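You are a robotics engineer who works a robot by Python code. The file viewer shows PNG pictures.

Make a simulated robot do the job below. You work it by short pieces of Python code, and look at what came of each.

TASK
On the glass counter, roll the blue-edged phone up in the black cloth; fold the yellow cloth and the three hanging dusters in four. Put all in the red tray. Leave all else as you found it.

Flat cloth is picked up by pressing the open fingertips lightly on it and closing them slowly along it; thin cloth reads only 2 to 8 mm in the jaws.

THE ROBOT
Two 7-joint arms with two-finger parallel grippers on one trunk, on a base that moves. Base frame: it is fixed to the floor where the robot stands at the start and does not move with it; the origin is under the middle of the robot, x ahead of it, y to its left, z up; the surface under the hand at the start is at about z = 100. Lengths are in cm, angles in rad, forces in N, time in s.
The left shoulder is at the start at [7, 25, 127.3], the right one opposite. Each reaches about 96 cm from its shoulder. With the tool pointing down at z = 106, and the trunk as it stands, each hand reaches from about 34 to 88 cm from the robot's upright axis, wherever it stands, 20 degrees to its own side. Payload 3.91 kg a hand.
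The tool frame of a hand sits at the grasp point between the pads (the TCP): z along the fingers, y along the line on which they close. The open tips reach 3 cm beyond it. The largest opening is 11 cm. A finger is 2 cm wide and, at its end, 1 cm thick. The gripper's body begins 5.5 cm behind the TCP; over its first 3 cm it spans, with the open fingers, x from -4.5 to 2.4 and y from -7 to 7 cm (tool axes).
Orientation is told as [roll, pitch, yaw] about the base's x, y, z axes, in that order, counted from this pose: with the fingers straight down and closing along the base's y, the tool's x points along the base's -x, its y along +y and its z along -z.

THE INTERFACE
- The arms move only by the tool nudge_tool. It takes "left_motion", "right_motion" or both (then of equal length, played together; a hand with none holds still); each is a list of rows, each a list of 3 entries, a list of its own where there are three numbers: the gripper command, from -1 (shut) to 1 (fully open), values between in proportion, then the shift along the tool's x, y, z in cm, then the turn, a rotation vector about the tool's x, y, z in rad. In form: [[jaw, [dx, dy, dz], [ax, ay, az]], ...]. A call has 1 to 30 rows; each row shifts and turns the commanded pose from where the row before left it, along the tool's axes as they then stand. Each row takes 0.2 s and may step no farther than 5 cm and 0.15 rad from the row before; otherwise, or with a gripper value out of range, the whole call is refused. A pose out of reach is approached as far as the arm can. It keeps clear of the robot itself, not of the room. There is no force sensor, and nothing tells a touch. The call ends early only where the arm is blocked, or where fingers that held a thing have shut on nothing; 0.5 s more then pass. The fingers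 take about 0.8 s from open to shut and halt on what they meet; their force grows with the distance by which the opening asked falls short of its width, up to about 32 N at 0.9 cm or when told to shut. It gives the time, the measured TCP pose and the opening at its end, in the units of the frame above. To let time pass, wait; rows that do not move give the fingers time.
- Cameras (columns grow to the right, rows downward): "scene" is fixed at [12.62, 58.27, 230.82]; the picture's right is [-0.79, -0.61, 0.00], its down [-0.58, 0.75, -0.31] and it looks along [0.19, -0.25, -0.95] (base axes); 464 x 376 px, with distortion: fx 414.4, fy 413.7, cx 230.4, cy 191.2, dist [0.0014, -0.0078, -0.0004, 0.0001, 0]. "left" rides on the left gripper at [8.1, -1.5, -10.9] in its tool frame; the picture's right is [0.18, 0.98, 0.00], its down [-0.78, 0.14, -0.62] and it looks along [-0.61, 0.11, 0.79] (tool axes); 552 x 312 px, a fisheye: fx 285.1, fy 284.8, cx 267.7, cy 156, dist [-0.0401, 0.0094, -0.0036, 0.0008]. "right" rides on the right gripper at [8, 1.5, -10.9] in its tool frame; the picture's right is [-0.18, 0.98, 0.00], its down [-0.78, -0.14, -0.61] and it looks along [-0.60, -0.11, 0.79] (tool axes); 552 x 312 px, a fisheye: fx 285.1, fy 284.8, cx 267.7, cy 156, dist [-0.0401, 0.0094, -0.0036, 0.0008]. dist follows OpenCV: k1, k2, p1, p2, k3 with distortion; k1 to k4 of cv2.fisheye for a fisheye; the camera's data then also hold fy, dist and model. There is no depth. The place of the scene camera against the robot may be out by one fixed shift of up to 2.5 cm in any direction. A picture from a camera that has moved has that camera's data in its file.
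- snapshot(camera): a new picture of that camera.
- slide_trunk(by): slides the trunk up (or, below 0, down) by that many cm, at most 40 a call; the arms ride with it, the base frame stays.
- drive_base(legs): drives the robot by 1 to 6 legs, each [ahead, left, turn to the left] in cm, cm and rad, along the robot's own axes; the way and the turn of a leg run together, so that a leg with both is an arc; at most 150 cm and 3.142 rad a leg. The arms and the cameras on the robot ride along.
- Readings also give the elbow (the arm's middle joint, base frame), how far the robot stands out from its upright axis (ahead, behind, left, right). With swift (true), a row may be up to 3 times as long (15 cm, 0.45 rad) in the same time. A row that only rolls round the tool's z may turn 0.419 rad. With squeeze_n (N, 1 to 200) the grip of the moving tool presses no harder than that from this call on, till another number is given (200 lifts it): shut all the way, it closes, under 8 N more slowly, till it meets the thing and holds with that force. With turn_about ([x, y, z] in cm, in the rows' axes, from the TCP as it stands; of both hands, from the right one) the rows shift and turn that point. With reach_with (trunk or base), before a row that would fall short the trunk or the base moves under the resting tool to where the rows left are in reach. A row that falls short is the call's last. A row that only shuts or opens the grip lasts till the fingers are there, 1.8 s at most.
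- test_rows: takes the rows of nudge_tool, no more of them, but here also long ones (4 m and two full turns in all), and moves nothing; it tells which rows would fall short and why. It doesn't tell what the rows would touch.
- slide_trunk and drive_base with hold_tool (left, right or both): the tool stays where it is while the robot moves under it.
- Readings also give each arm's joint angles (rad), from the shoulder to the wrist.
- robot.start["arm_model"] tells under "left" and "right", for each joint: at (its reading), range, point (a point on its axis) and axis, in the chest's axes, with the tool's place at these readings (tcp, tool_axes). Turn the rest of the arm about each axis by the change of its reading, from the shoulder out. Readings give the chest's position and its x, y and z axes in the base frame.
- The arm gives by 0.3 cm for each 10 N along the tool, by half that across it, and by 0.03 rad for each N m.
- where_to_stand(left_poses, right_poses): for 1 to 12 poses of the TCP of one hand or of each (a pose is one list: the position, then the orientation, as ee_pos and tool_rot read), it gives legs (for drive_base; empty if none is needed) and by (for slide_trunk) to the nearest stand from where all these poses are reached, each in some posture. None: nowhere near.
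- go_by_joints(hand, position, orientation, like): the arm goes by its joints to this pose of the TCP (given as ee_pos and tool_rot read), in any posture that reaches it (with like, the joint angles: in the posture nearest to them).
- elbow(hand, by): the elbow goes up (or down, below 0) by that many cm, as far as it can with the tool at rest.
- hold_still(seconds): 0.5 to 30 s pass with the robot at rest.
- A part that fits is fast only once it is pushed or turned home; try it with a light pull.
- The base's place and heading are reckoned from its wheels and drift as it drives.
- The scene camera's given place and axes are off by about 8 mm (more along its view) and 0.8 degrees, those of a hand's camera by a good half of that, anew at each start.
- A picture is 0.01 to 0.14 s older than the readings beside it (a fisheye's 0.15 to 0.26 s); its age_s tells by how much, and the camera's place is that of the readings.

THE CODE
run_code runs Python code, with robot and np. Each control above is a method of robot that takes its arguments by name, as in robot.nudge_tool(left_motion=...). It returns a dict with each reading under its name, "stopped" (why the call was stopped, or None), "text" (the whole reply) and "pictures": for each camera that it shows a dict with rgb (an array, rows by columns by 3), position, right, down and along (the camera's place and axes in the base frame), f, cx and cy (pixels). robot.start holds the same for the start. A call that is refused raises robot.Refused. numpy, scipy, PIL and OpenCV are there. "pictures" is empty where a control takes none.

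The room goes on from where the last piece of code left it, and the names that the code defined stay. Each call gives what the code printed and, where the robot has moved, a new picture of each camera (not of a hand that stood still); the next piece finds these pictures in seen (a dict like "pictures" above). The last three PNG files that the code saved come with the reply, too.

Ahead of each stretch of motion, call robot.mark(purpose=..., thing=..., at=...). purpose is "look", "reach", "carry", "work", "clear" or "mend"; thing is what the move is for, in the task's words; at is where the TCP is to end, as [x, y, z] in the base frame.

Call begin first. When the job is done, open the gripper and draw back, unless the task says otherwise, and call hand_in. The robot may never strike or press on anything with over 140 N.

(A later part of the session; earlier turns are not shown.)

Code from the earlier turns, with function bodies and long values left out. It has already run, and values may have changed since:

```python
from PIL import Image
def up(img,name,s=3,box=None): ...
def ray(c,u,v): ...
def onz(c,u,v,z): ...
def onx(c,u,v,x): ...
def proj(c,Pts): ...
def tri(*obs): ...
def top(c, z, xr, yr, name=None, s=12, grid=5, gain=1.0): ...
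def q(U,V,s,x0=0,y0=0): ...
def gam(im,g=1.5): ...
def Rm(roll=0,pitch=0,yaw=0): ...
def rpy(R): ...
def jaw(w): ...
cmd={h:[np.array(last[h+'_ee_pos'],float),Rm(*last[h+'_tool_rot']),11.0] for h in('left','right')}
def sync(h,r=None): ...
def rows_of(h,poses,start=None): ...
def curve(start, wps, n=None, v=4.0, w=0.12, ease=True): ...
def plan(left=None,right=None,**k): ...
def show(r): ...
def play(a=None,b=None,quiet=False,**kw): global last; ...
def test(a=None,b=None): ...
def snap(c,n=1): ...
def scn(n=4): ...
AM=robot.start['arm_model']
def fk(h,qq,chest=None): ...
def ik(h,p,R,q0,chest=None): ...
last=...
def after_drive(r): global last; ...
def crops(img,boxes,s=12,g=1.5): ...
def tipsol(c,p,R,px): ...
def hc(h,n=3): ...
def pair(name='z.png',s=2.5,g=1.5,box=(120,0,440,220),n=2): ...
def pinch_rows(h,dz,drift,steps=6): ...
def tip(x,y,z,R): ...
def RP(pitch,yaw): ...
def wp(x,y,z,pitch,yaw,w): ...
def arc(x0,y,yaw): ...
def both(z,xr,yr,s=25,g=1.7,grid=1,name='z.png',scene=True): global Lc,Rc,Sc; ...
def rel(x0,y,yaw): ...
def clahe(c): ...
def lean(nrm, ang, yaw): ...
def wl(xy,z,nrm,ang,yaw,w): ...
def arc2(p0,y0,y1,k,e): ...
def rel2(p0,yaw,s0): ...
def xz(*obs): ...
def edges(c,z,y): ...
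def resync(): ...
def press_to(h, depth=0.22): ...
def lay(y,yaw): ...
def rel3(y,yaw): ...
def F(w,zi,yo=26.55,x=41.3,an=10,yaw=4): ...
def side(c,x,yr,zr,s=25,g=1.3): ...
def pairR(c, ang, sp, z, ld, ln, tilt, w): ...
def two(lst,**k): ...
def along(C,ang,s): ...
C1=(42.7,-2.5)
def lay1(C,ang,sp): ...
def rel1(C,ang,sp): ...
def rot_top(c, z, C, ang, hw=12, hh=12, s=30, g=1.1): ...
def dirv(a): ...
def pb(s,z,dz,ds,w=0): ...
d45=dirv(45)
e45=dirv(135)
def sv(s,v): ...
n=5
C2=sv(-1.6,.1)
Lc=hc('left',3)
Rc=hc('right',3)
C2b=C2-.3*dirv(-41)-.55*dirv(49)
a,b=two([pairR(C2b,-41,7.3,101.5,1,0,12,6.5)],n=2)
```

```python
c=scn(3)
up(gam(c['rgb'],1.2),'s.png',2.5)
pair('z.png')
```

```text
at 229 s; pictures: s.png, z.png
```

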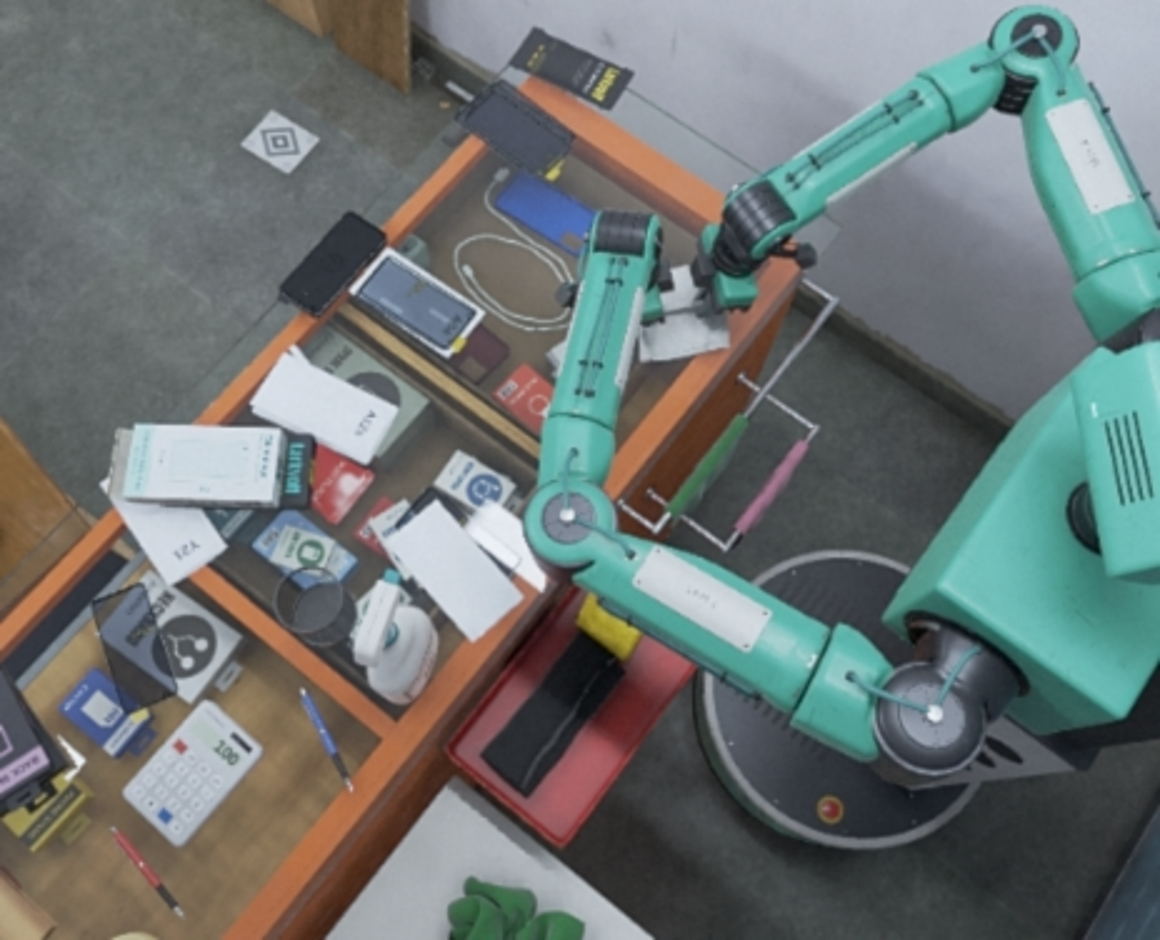

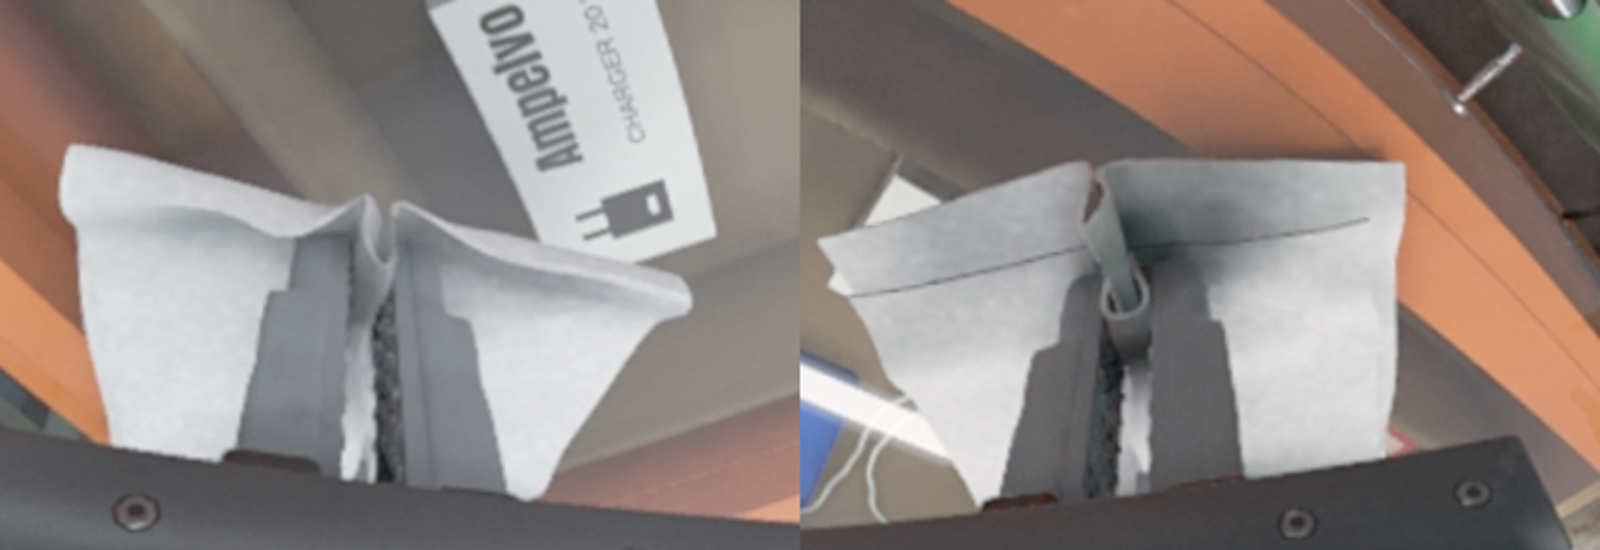

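```python
C2b=np.array([40.91,-3.78])
robot.mark(purpose='work',thing='white duster',at=[43.7,-0.5,112.5])
a,b=two([pairR(C2b,-41,7.3,101.6,1,0,12,0),pairR(C2b,-41,7.3,104,1,0,12,0),pairR(C2b+[0,1],-36,7.3,109.5,1,0,12,0)],v=2.0)
print(len(a))
play(a,b)
pair('z.png',box=(100,0,460,260),s=2.2)
c=scn(3); up(gam(c['rgb'],1.2),'s.png',5,box=(200,60,360,200))
```

```text
6
left cmd [ 43.42   0.68 112.43] meas [43.5, 0.74, 112.45] [-1.000e-01 -1.180e+01 -1.261e+02] open 0.35 elb [28.51, 36.8, 127.39] q [ 1.57  0.2  -1.46  1.35  1.72 -1.57 -1.04]
right cmd [ 38.4   -6.24 112.43] meas [38.38, -6.27, 112.44] [  0.1 -11.9  54. ] open 0.89 elb [20.12, -42.99, 133.21] q [ 1.77  0.69 -1.71  1.9   1.66 -1.31  0.26]
t 230.4 stopped None base [-18.38, 5.9, -0.008] chest z 127.08 out [70.0, 29.0, 38.0, 56.0]
at 232 s; pictures: scene, right, left, z.png, s.png
```

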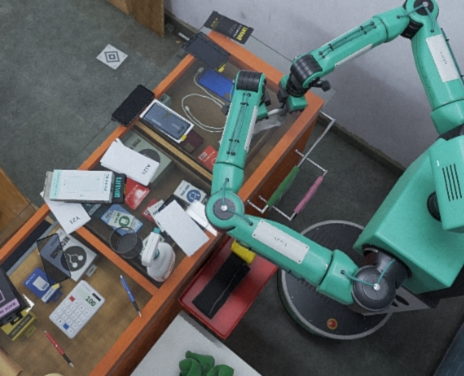

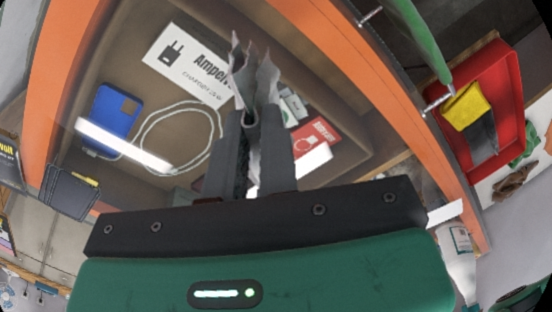

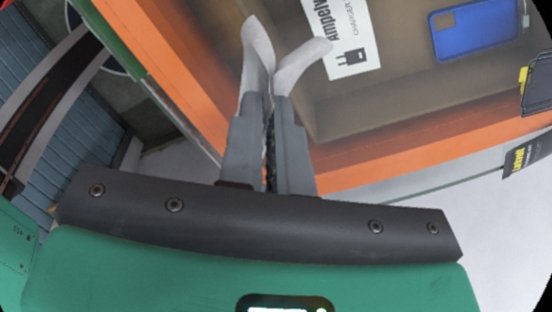

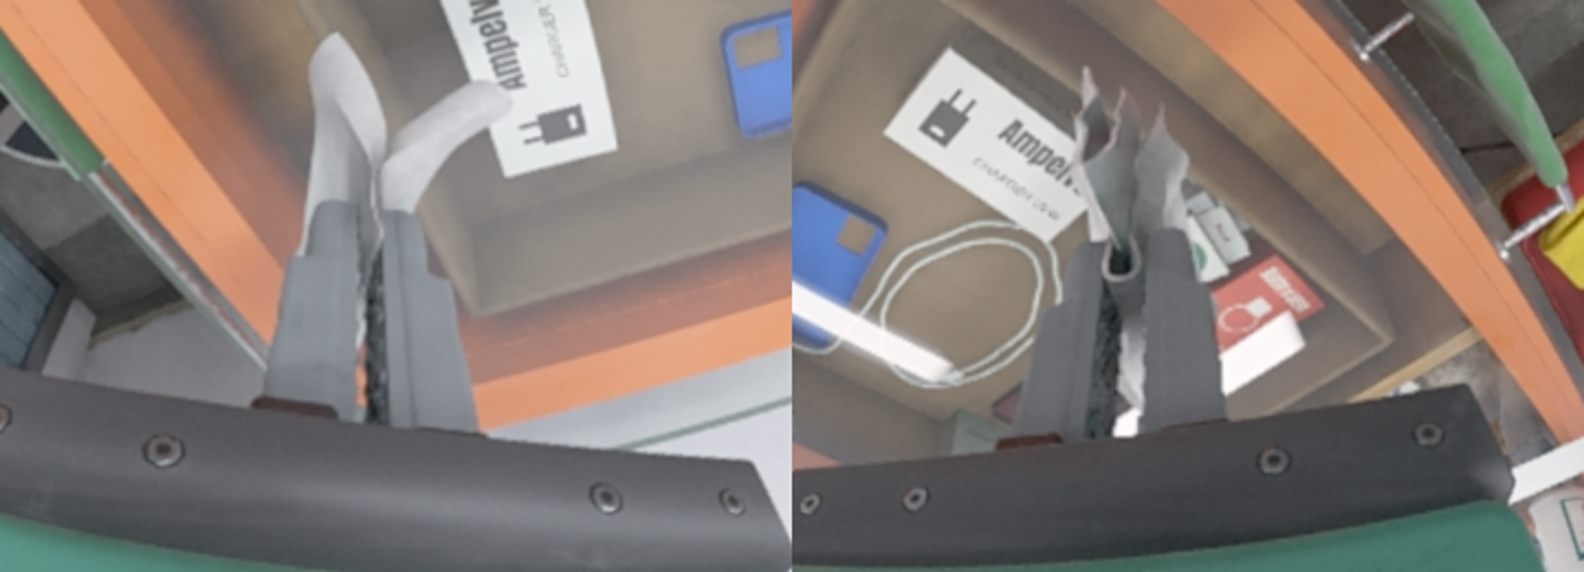

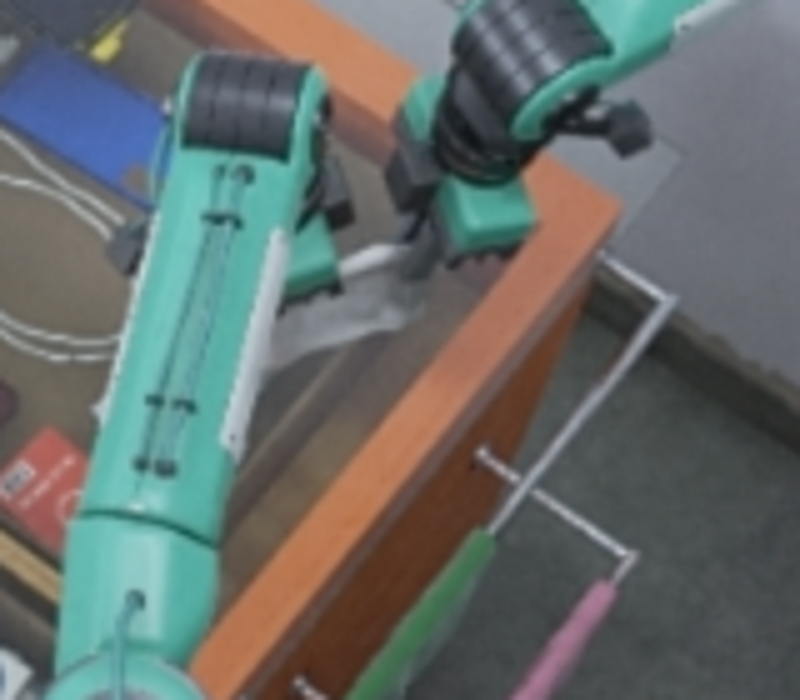

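```python
L=hc('left',3);Rr=hc('right',3)
Cn=C2b+[0,1];ang=-36
ex=np.r_[dirv(ang),0];ey=np.r_[dirv(ang+90),0]
def onv(c,u,v,vv):
    d=ray(c,u,v);o=np.array(c['position']);t=(vv-(o-np.r_[Cn,0])@ey)/(d@ey);p=o+t*d
    return np.round([(p-np.r_[Cn,0])@ex,vv,p[2]],2)
for vv in (5.5,6.3,7):
    print('L near',onv(L,252,17,vv),'far',onv(L,330,45,vv),'root',onv(L,273,75,vv))
for vv in (-5,-6,-7):
    print('R',onv(Rr,233,31,vv),onv(Rr,249,41,vv),onv(Rr,267,47,vv))
up(gam(L['rgb'],1.2),'l.png',6,box=(210,0,360,130));up(gam(Rr['rgb'],1.3),'r.png',6,box=(190,10,330,150))
```

```text
L near [ -1.49   5.5  101.11] far [  4.15   5.5  103.5 ] root [  0.26   5.5  108.74]
L near [ -1.44   6.3  103.09] far [  3.64   6.3  105.24] root [  0.14   6.3  109.97]
L near [ -1.4    7.   104.82] far [  3.2    7.   106.77] root [3.0000e-02 7.0000e+00 1.1105e+02]
R [ 1.64 -5.   98.8 ] [  0.18  -5.   101.5 ] [ -1.18  -5.   103.09]
R [  1.24  -6.   101.16] [-7.0000e-02 -6.0000e+00  1.0359e+02] [ -1.29  -6.   105.01]
R [  0.85  -7.   103.52] [ -0.31  -7.   105.67] [ -1.4   -7.   106.93]
at 232 s; pictures: l.png, r.png
```

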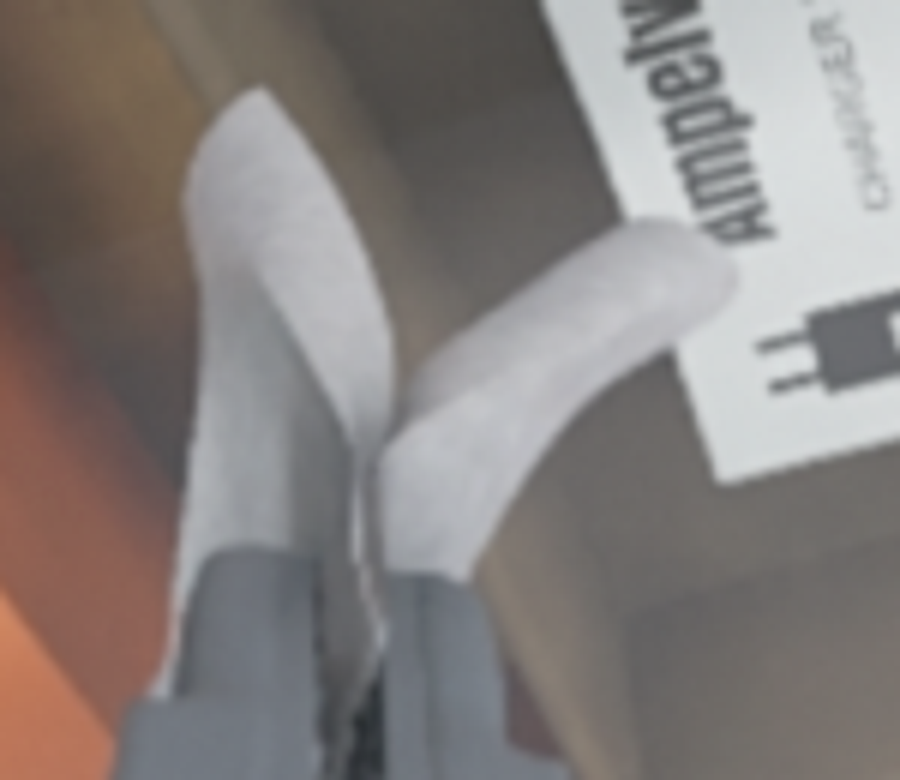

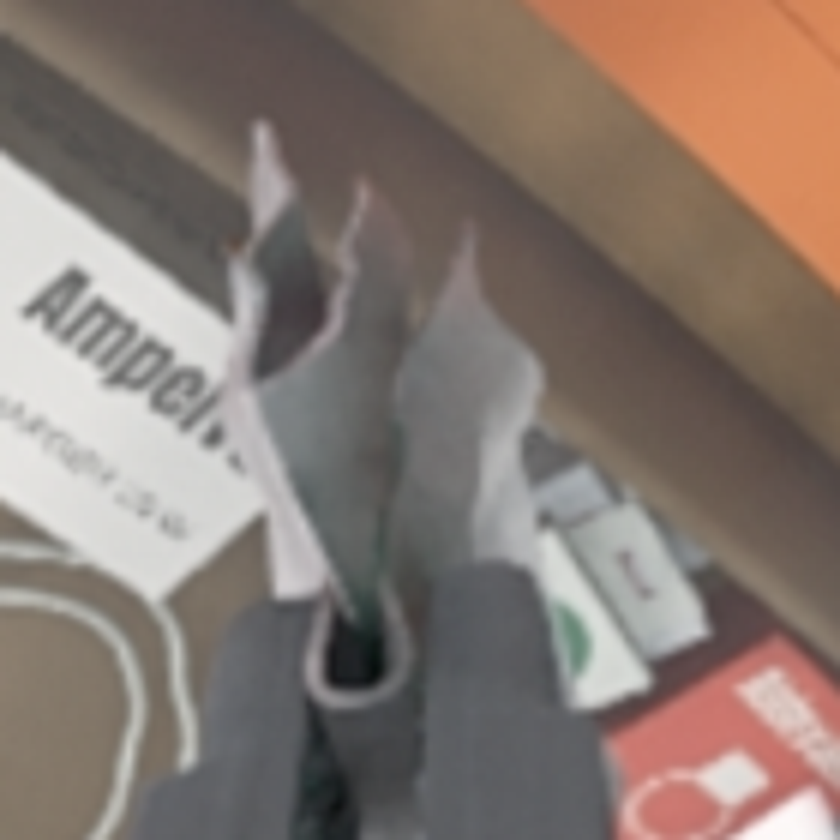

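```python
Y=32.2
for ln in (10,20,30):
    pth=[pairR((34,8),-20,7.3,110,1,0,12,0),pairR((24,26),-4,7.3,108,1,0,12,0),pairR((20,Y),0,7.3,101,1,0,12,0),pairR((19.3,Y),0,7.3,95,-1,0,12,0),pairR((17.3,Y),0,7.3,92.3,-1,ln*.4,12,0),pairR((15,Y),0,7.3,90,-1,ln*.8,12,0),pairR((13.5,Y),0,7.3,88.7,-1,ln,12,0)]
    a,b=two(pth,v=4.2);print(ln,len(a));test(a,b)
```

```text
10 16
every row is in reach
20 17
left hand would fall short: row 16, 17 (row 16: joint 4 at its end (1 is at the shoulder); short by 0.3 cm and 0.017 rad; the last pose is in reach with the trunk moved by 5.0 cm; with reach_with the robot looks for a place from which the rows are in reach)
30 18
left hand would fall short: row 16, 17, 18 (row 16: joint 4 at its end (1 is at the shoulder); short by 0.8 cm and 0.052 rad; the last pose is in reach with the trunk moved by 5.0 cm; with reach_with the robot looks for a place from which the rows are in reach)
at 232 s; pictures: scene
```

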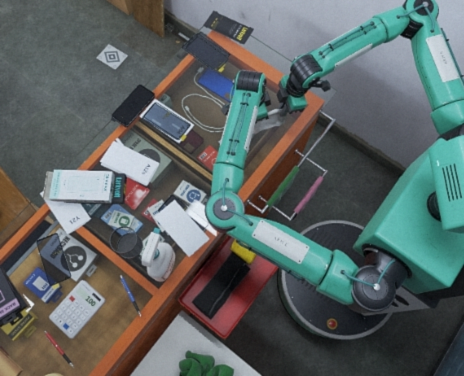

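```python
print(np.round(AM['left']['range'],2).tolist())
def layT(Y,x0,z0,sp=7.3,ln=24):
    return [pairR((x0+5.6,Y),0,sp,z0+7.0,-1,2,12,0),pairR((x0+3.8,Y),0,sp,z0+3.9,-1,ln*.45,12,0),pairR((x0+1.6,Y),0,sp,z0+1.4,-1,ln*.85,12,0),pairR((x0,Y),0,sp,z0,-1,ln,12,0)]
def relT(Y,x0,z0,sp=7.3,ln=24):
    return [pairR((x0+dx,Y),0,sp,z0+dz,-1,l,12,w) for dx,dz,l,w in [(0,0,ln,1.3),(-.2,.4,ln,2.0),(-.9,1.5,ln-2,2.4),(-1.8,3.2,ln-6,2.8),(-2,6,ln-14,3.2),(0,11,0,3.4)]]
for dz in (0,5,8):
    ch=np.array(last['chest position'])+[0,0,dz]
    for h,i in (('left',0),('right',1)):
        qq=np.array(last[h+'_joint angles']);o=[]
        for p in [pairR((34,8),-20,7.3,110,1,0,12,0),pairR((24,26),-4,7.3,108,1,0,12,0),pairR((20,Y),0,7.3,101,1,0,12,0)]+layT(Y,14.2,88.7)+relT(Y,14.2,88.7):
            qq,e=ik(h,p[i][0],p[i][1],qq,ch);o.append((round(qq[3],2),round(e,1)))
        print(dz,h,[tuple(map(float,x)) for x in o],qq.round(2))
```

```text
[[-1.15, 2.97], [-0.4, 2.57], [-2.57, 2.57], [0.03, 2.51], [-2.86, 2.86], [-2.01, 2.01], [-3.0, 3.0]]
0 left [(1.82, 0.0), (2.28, 0.0), (2.37, 0.0), (2.36, 0.0), (2.45, 0.0), (2.51, 0.3), (2.51, 0.9), (2.51, 0.9), (2.51, 1.3), (2.51, 2.2), (2.51, 3.1), (2.51, 2.9), (2.51, 0.1)] [ 1.41  1.5  -1.64  2.51  1.49 -1.27 -0.57]
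0 right [(1.95, 0.0), (1.82, 0.0), (1.72, 0.0), (1.71, 0.0), (1.78, 0.0), (1.83, 0.0), (1.84, 0.0), (1.84, 0.0), (1.85, 0.0), (1.87, 0.0), (1.89, 0.0), (1.88, 0.0), (1.83, 0.0)] [ 1.65 -0.19 -1.78  1.83  1.5  -1.14  0.47]
5 left [(1.83, 0.0), (2.28, 0.0), (2.34, 0.0), (2.31, 0.0), (2.38, 0.0), (2.43, 0.0), (2.44, 0.0), (2.44, 0.0), (2.45, 0.0), (2.48, 0.0), (2.51, 0.1), (2.51, 0.5), (2.47, 0.0)] [ 1.29  1.47 -1.7   2.47  1.34 -1.16 -0.56]
5 right [(1.95, 0.0), (1.82, 0.0), (1.7, 0.0), (1.67, 0.0), (1.73, 0.0), (1.76, 0.0), (1.77, 0.0), (1.77, 0.0), (1.78, 0.0), (1.8, 0.0), (1.83, 0.0), (1.84, 0.0), (1.8, 0.0)] [ 1.56 -0.2  -1.85  1.8   1.4  -1.12  0.48]
8 left [(1.82, 0.0), (2.27, 0.0), (2.31, 0.0), (2.27, 0.0), (2.33, 0.0), (2.37, 0.0), (2.37, 0.0), (2.37, 0.0), (2.38, 0.0), (2.41, 0.0), (2.45, 0.0), (2.48, 0.0), (2.44, 0.0)] [ 1.23  1.44 -1.75  2.44  1.26 -1.1  -0.55]
8 right [(1.95, 0.0), (1.81, 0.0), (1.67, 0.0), (1.64, 0.0), (1.69, 0.0), (1.72, 0.0), (1.72, 0.0), (1.72, 0.0), (1.73, 0.0), (1.75, 0.0), (1.78, 0.0), (1.8, 0.0), (1.77, 0.0)] [ 1.5  -0.21 -1.89  1.77  1.34 -1.1   0.48]
at 232 s; pictures: none, as the robot has not moved
```

```python
robot.mark(purpose='carry',thing='white duster',at=[14.2,35.8,91.5])
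last=robot.slide_trunk(by=8);print(last['stopped']);resync()
for h in('left','right'):print(cmd[h][0])
pth=[pairR((33,10),-20,7.3,114,1,0,12,0),pairR((23.5,26.5),-4,7.3,107.5,1,0,12,0),pairR((20,Y),0,7.3,99.5,1,0,12,0)]
a,b=two(pth,v=4.2);print(len(a));r=test(a,b)
if 'every row' in r['text']: play(a,b)
L=hc('left',3);Rr=hc('right',3)
up(gam(np.vstack([L['rgb'],Rr['rgb']]),1.3),'z.png',2)
```

```text
None
[ 43.48   0.71 120.31]
[ 38.42  -6.28 120.27]
13
every row is in reach
left cmd [ 20.    36.47 102.43] meas [20.09, 36.48, 102.43] [ -0.1 -11.9 -90.1] open 0.35 elb [-0.7, 69.42, 131.2] q [ 1.21  1.34 -1.64  2.31  1.34 -1.14 -0.6 ]
right cmd [ 20.    27.93 102.43] meas [19.97, 27.91, 102.59] [ -0.1 -12.1  90. ] open 0.89 elb [27.7, -11.0, 131.4] q [ 1.49 -0.16 -1.86  1.68  1.38 -1.1   0.31]
t 237.6 stopped None base [-18.38, 5.9, -0.008] chest z 135.11 out [53.0, 29.0, 71.0, 32.0]
at 238 s; pictures: scene, right, left, z.png
```

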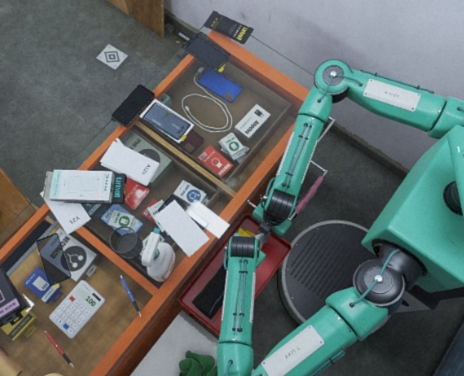

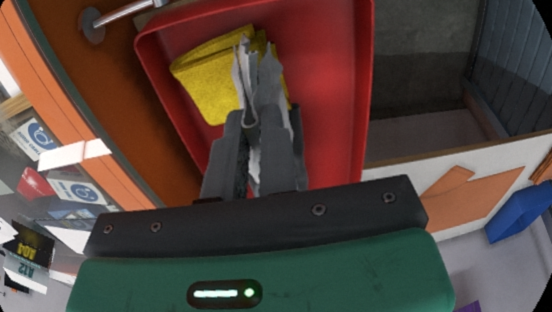

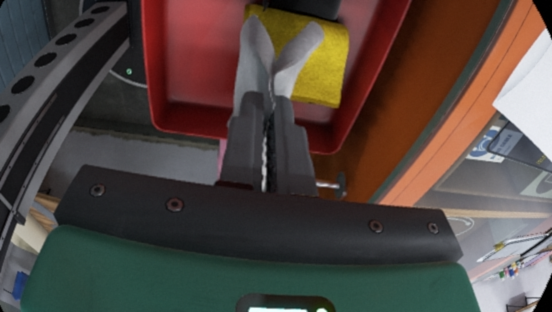

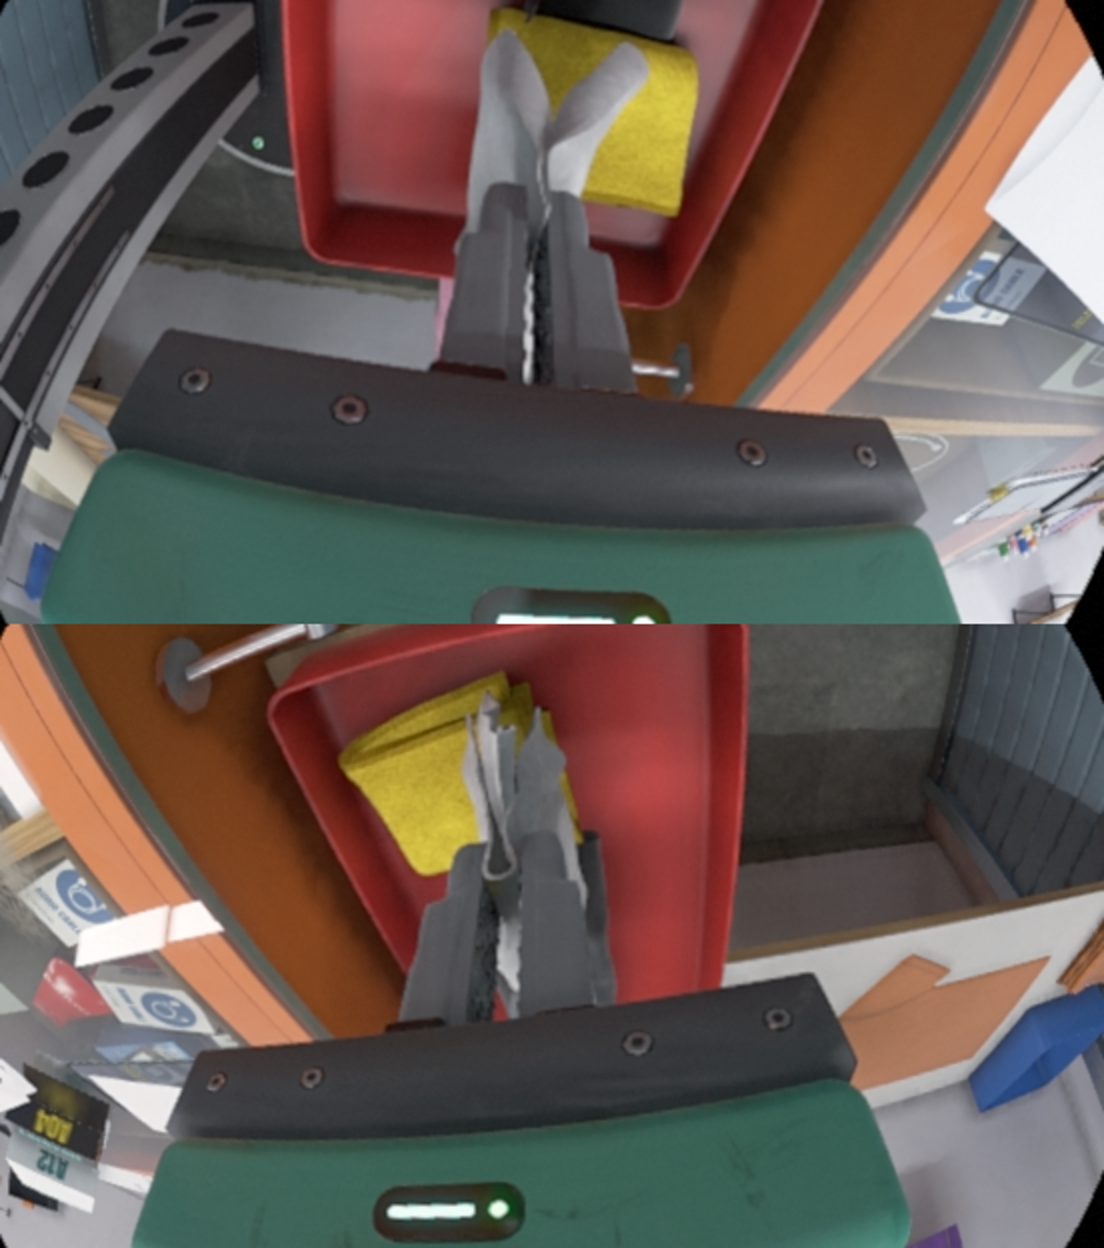

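```python
print('L rim',onz(L,143.5,20,91).round(1),onz(L,149,100,91).round(1),'floor',onz(L,168,100,87).round(1),onz(L,166,20,87).round(1))
print('R rim',onz(Rr,372.5,20,91).round(1),onz(Rr,366,150,91).round(1),'floor',onz(Rr,355,60,87).round(1),onz(Rr,353,150,87).round(1))
print('yellow',onz(L,245,8,87.8).round(1),onz(L,349,30,88).round(1),onz(L,339,106,88).round(1),onz(Rr,264,31,87.5).round(1),onz(Rr,252,25,87.5).round(1),onz(Rr,171,70,88).round(1))
print('right wall',onz(L,200,106,87).round(1),onz(L,200,136,91).round(1),onz(Rr,200,14,91).round(1))
print('bracket',onz(Rr,160,4,93.45).round(1),onz(Rr,95,24,93.45).round(1))
Cn=np.array([20,Y]);ex=np.array([1.,0,0]);ey=np.array([0,1.,0])
print('L near',onv(L,253,16,6.3),'far',onv(L,316,24,6.3))
for vv in(-5,-6,-7):print(onv(Rr,243,35,vv),onv(Rr,253,52,vv),onv(Rr,268,42,vv))
```

```text
L rim [ 9.8 36.5 91. ] [ 9.6 27.9 91. ] floor [10.2 24.7 87. ] [10.3 34.8 87. ]
R rim [10.  27.1 91. ] [ 9.7 43.6 91. ] floor [10.4 33.5 87. ] [10.2 48.2 87. ]
yellow [17.7 37.1 87.8] [26.9 37.1 88. ] [28.9 28.4 88. ] [19.2 28.6 87.5] [20.1 27.8 87.5] [29.  30.4 88. ]
right wall [14.1 24.4 87. ] [14.9 23.7 91. ] [23.5 24.4 91. ]
bracket [25.3 22.  93.4] [30.8 21.5 93.4]
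L near [-1.39  6.3  93.04] far [ 3.03  6.3  92.27]
[ 0.7  -5.   90.71] [-0.15 -5.   94.  ] [-1.27 -5.   92.82]
[ 0.39 -6.   92.91] [-0.37 -6.   95.86] [-1.37 -6.   94.8 ]
[ 8.000e-02 -7.000e+00  9.512e+01] [-0.59 -7.   97.72] [-1.48 -7.   96.79]
at 238 s; pictures: none, as the robot has not moved
```

```python
Y=32.0
def layT(Y,x0,z0,sp=7.3,ln=24,zs=95.6):
    return [pairR((x0+7.1,Y),0,sp,zs,-1,8,12,0),pairR((x0+4.8,Y),0,sp,zs-1.8,-1,13,12,0),pairR((x0+2.8,Y),0,sp,z0+(zs-z0)*.52,-1,18,12,0),pairR((x0+1.1,Y),0,sp,z0+1.8,-1,ln-2,12,0),pairR((x0,Y),0,sp,z0,-1,ln,12,0)]
a,b=two(layT(Y,14.3,88.5),v=1.9);print(len(a));r=test(a,b)
if 'every row' in r['text']: play(a,b)
L=hc('left',3);Rr=hc('right',3)
up(gam(np.vstack([L['rgb'][:230,80:480],Rr['rgb'][:230,80:480]]),1.3),'z.png',2.6)
```

```text
9
every row is in reach
left cmd [13.11 36.27 91.18] meas [13.18, 36.25, 91.15] [ 24.3 -10.9 -94.9] open 0.35 elb [-4.5, 69.79, 127.9] q [ 0.76  1.38 -1.8   2.37  0.15 -0.78 -0.04]
right cmd [13.11 27.73 91.18] meas [13.06, 27.71, 91.37] [-24.5 -10.8  94.8] open 0.86 elb [23.22, -7.2, 118.69] q [ 1.15 -0.26 -2.04  1.73  0.62 -1.39  0.64]
t 240.2 stopped None base [-18.38, 5.9, -0.008] chest z 135.13 out [50.0, 29.0, 72.0, 32.0]
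at 240 s; pictures: scene, right, left, z.png
```

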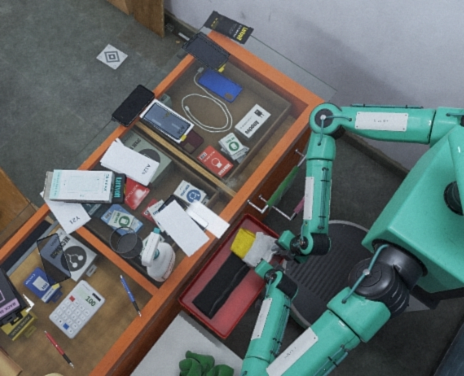

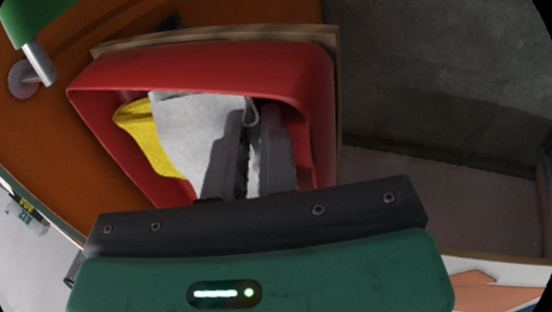

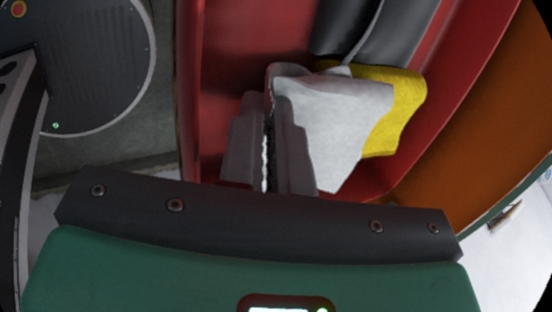

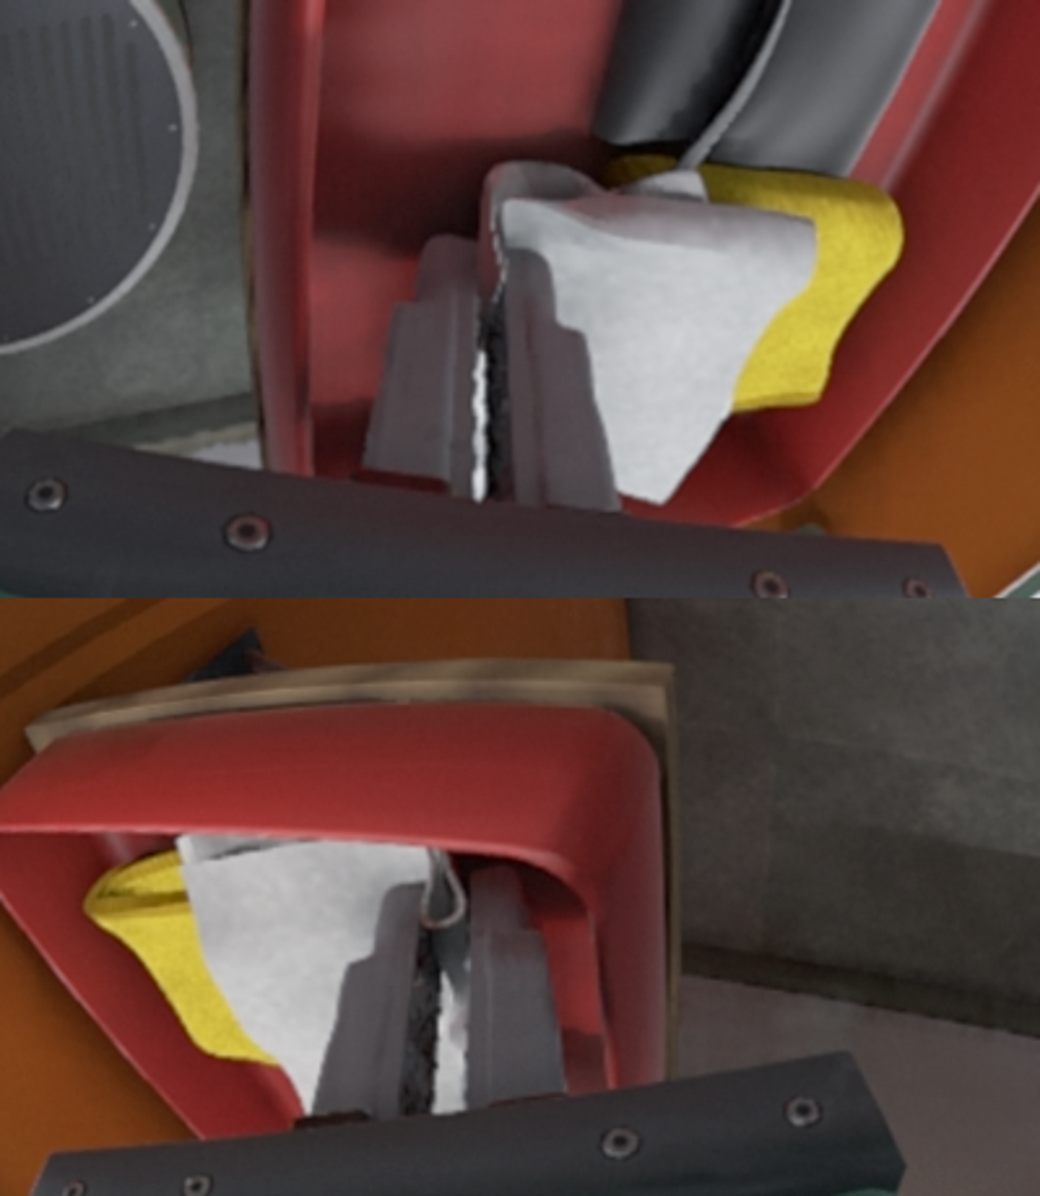

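```python
def relT(Y,x0,z0,sp=7.3,ln=24):
    r=[pairR((x0+dx,Y),0,sp,z0+dz,-1,l,12,w) for dx,dz,l,w in [(0,0,ln,1.4),(0,.3,ln,2.1),(-.4,.9,ln,2.3),(-.9,1.7,ln-1,2.4),(-1.3,2.6,ln-3,2.6),(-1.6,3.7,ln-6,2.8),(-1.5,5.5,ln-11,3),(-.5,8,ln-17,3.2),(1,11,2,3.4)]]
    return [x[0] for x in r],[x[1] for x in r]
robot.mark(purpose='clear',thing='white duster',at=[15.3,36.3,102.5])
a,b=relT(Y,14.3,88.5);r=test(a,b)
if 'every row' in r['text']: play(a,b)
L=hc('left',3);Rr=hc('right',3)
up(gam(np.vstack([L['rgb'][:230,80:480],Rr['rgb'][:230,80:480]]),1.3),'z.png',2.6)
```

```text
every row is in reach
left cmd [ 15.2   36.27 102.43] meas [15.3, 36.31, 102.44] [  2.2 -12.1 -90.6] open 3.35 elb [-4.39, 70.3, 131.69] q [ 1.09  1.44 -1.59  2.44  1.21 -1.1  -0.53]
right cmd [ 15.2   27.73 102.43] meas [15.14, 27.74, 102.67] [ -2.  -11.9  90.5] open 3.48 elb [25.4, -11.71, 121.2] q [ 1.22 -0.14 -1.68  1.78  1.11 -1.41  0.36]
t 243.1 stopped None base [-18.38, 5.9, -0.008] chest z 135.1 out [52.0, 29.0, 72.0, 31.0]
at 243 s; pictures: scene, right, left, z.png
```

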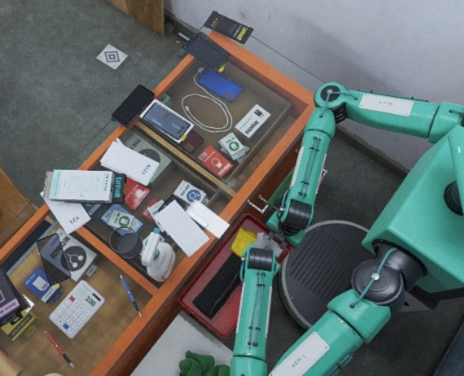

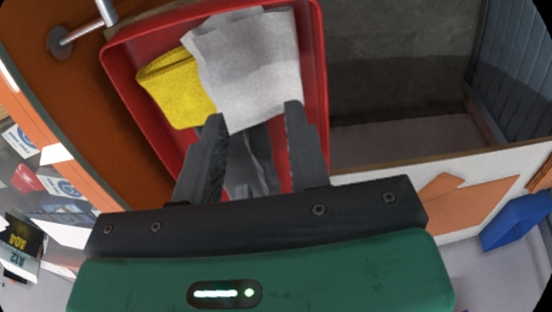

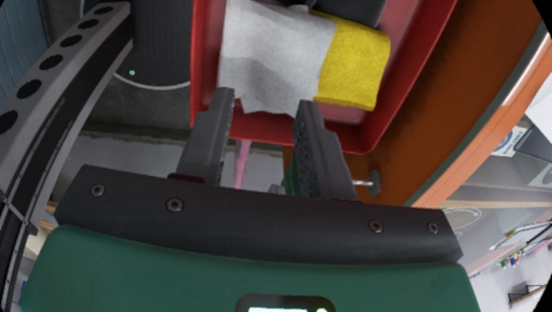

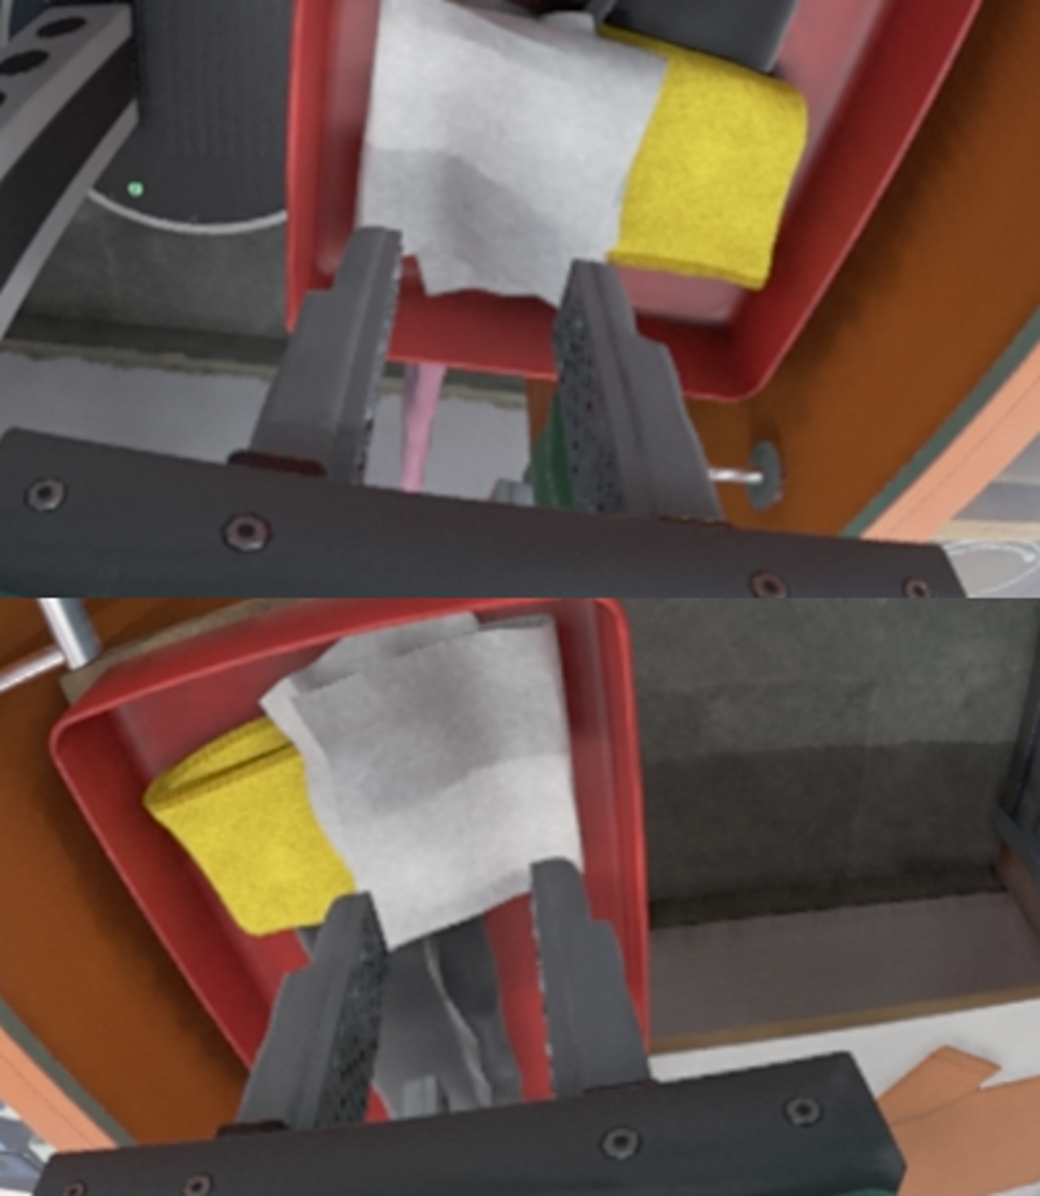

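```python
L=hc('left',5);Rr=hc('right',5)
A=top(L,88.4,(8,31),(22,42),s=36,grid=2,gain=1.2);B=top(Rr,88.4,(8,31),(22,42),s=36,grid=2,gain=1.2)
Image.fromarray(np.hstack([A,B])).save('t.png')
up(clahe(Rr['rgb'][0:140,130:330]),'r.png',6);up(clahe(L['rgb'][0:130,200:410]),'l.png',6)
```

```text
Traceback (most recent call last):
  File "code95", line 4, in <module>
    up(clahe(Rr['rgb'][0:140,130:330]),'r.png',6);up(clahe(L['rgb'][0:130,200:410]),'l.png',6)
       ~~~~~^^^^^^^^^^^^^^^^^^^^^^^^^^
  File "code26", line 4, in clahe
    c=dict(c);g=cv2.cvtColor(c['rgb'],cv2.COLOR_RGB2LAB);g[...,0]=cv2.createCLAHE(4,(6,4)).apply(g[...,0]);c['rgb']=cv2.cvtColor(g,cv2.COLOR_LAB2RGB);return c
ValueError: dictionary update sequence element #0 has length 200; 2 is required
at 243 s; pictures: t.png
```

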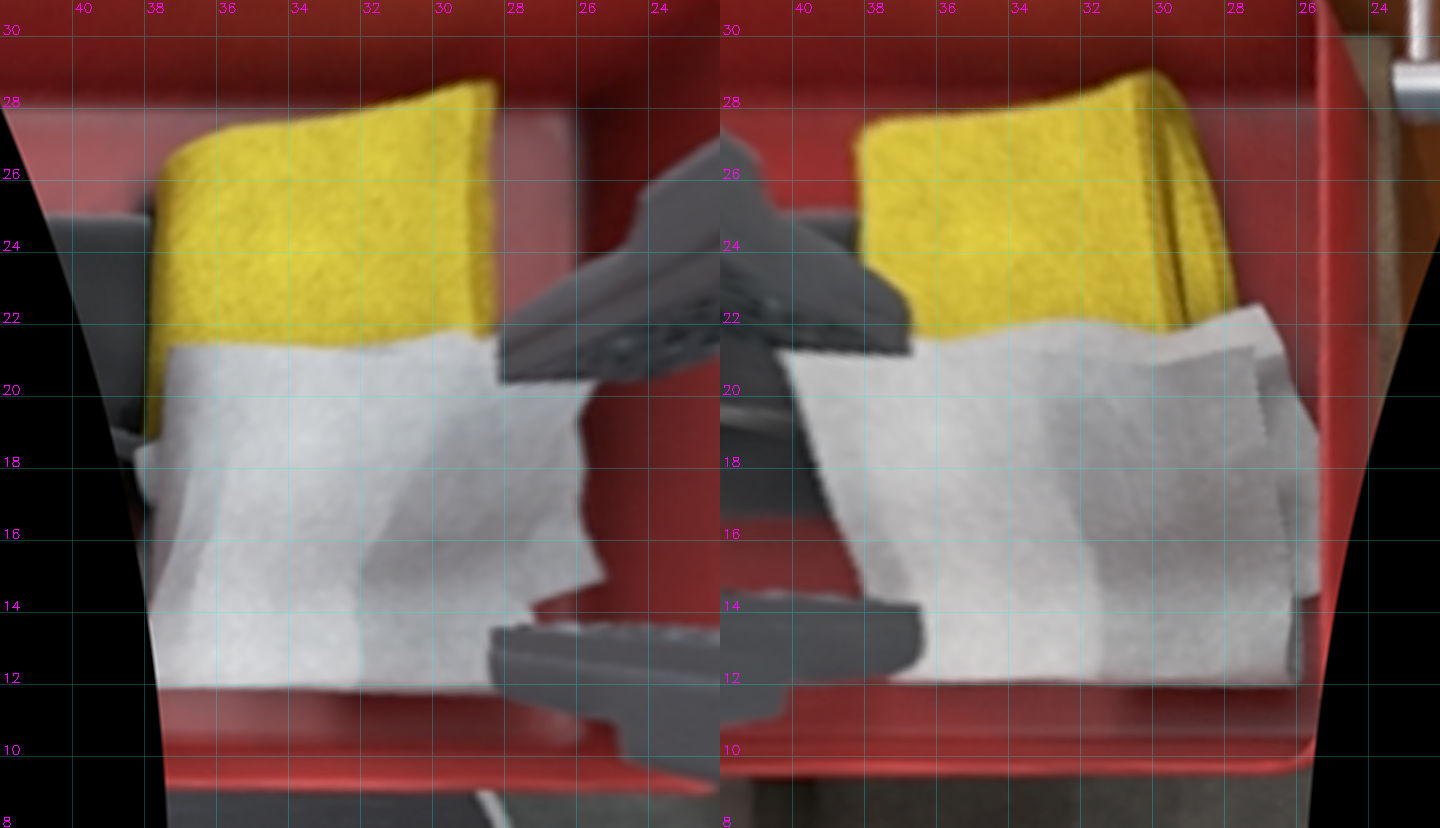

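```python
robot.mark(purpose='reach',thing='green duster',at=[24.7,16.3,95.8])
GY=9.25
pth=[pairR((18.5,23),0,10,101.5,-1,4,7,3.4),pairR((23.5,12),0,13.5,100.5,-1,7,1,3.4),pairR((24.5,GY),0,14,97.8,-1,7,0,3.4)]
a,b=two(pth,v=4);print(len(a));r=test(a,b)
if 'every row' in r['text']: play(a,b)
L=hc('left',4);Rr=hc('right',4)
up(gam(np.vstack([L['rgb'],Rr['rgb']]),1.5),'z.png',2)
```

```text
9
every row is in reach
left cmd [ 24.13  16.25 100.78] meas [24.17, 16.19, 100.82] [  7.3  -0.2 -90.3] open 3.35 elb [20.1, 53.09, 123.32] q [ 1.21  0.64 -1.66  2.2   1.03 -1.5   0.02]
right cmd [ 24.13   2.25 100.78] meas [24.15, 2.26, 100.95] [-7.1 -0.2 90.1] open 3.48 elb [24.5, -34.3, 125.79] q [ 1.33  0.44 -1.77  2.1   1.1  -1.44  0.15]
t 245.9 stopped None base [-18.38, 5.9, -0.008] chest z 135.07 out [51.0, 29.0, 54.0, 47.0]
at 246 s; pictures: scene, right, left, z.png
```

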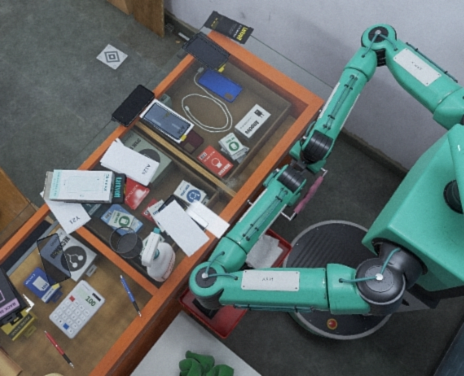

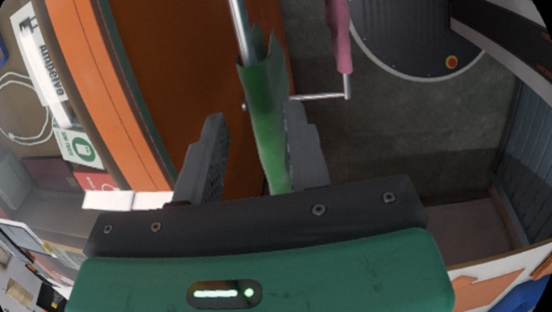

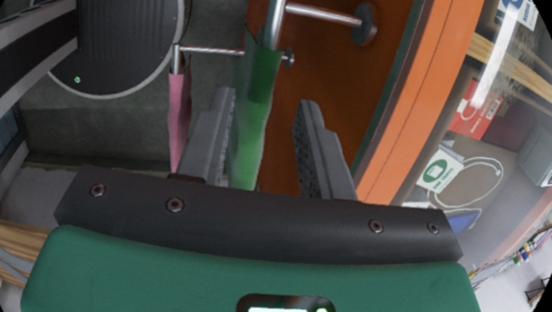

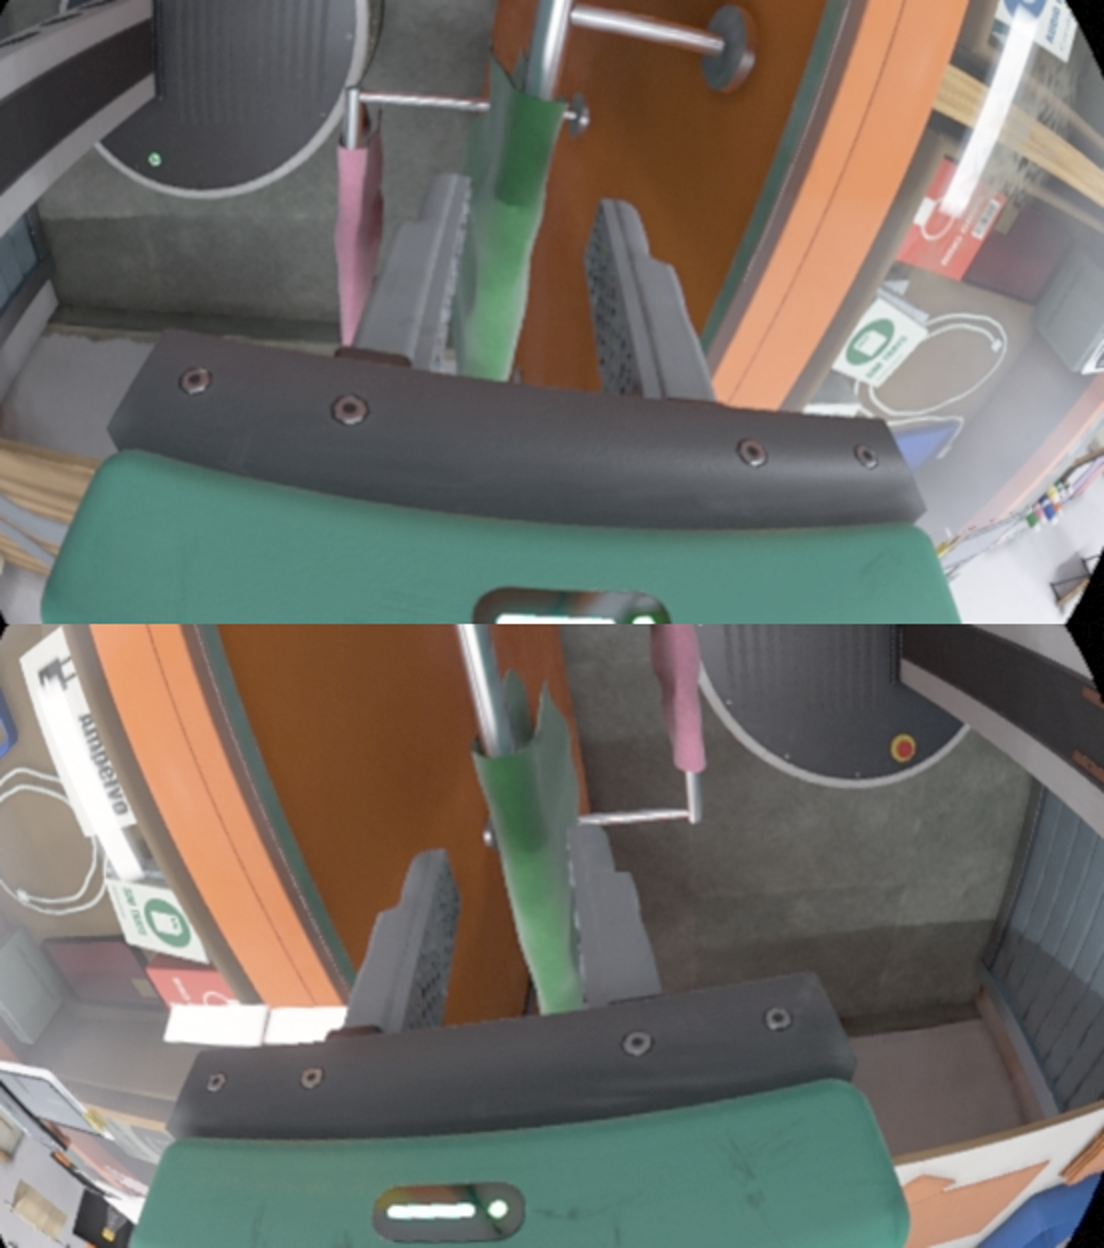

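```python
up(gam(L['rgb'],1.6),'l.png',7,box=(150,0,310,110));up(gam(Rr['rgb'],1.6),'r.png',7,box=(215,0,375,120))
print('green L end',onz(L,269,50,94.0).round(2),'R end',onz(Rr,249,66,94.0).round(2))
print('rail',onz(L,274,25,93.45).round(2),onz(Rr,241,30,93.45).round(2))
print('lower rail end',tri((L,177,47),(Rr,347,96)),'pink L end',tri((L,177,74),(Rr,344.5,72.5)))
def ony(c,u,v,y):
    d=ray(c,u,v);o=np.array(c['position']);return (o+d*(y-o[1])/d[1]).round(1)
print('L corners',ony(L,246,26,18.3),ony(L,261,27,18.3),'R corners',ony(Rr,255,23,.2),ony(Rr,272,29,.2))
```

```text
green L end [25.   18.32 94.  ] R end [25.21  0.3  94.  ]
rail [25.11 19.89 93.45] [25.35 -2.2  93.45]
lower rail end (array([16.81, 12.38, 76.47]), [0.21, 0.21]) pink L end (array([17.01,  8.7 , 76.68]), [0.21, 0.21])
L corners [23.9 18.3 87.6] [25.2 18.3 87.3] R corners [27.3  0.2 79. ] [24.7  0.2 83.8]
at 246 s; pictures: l.png, r.png
```

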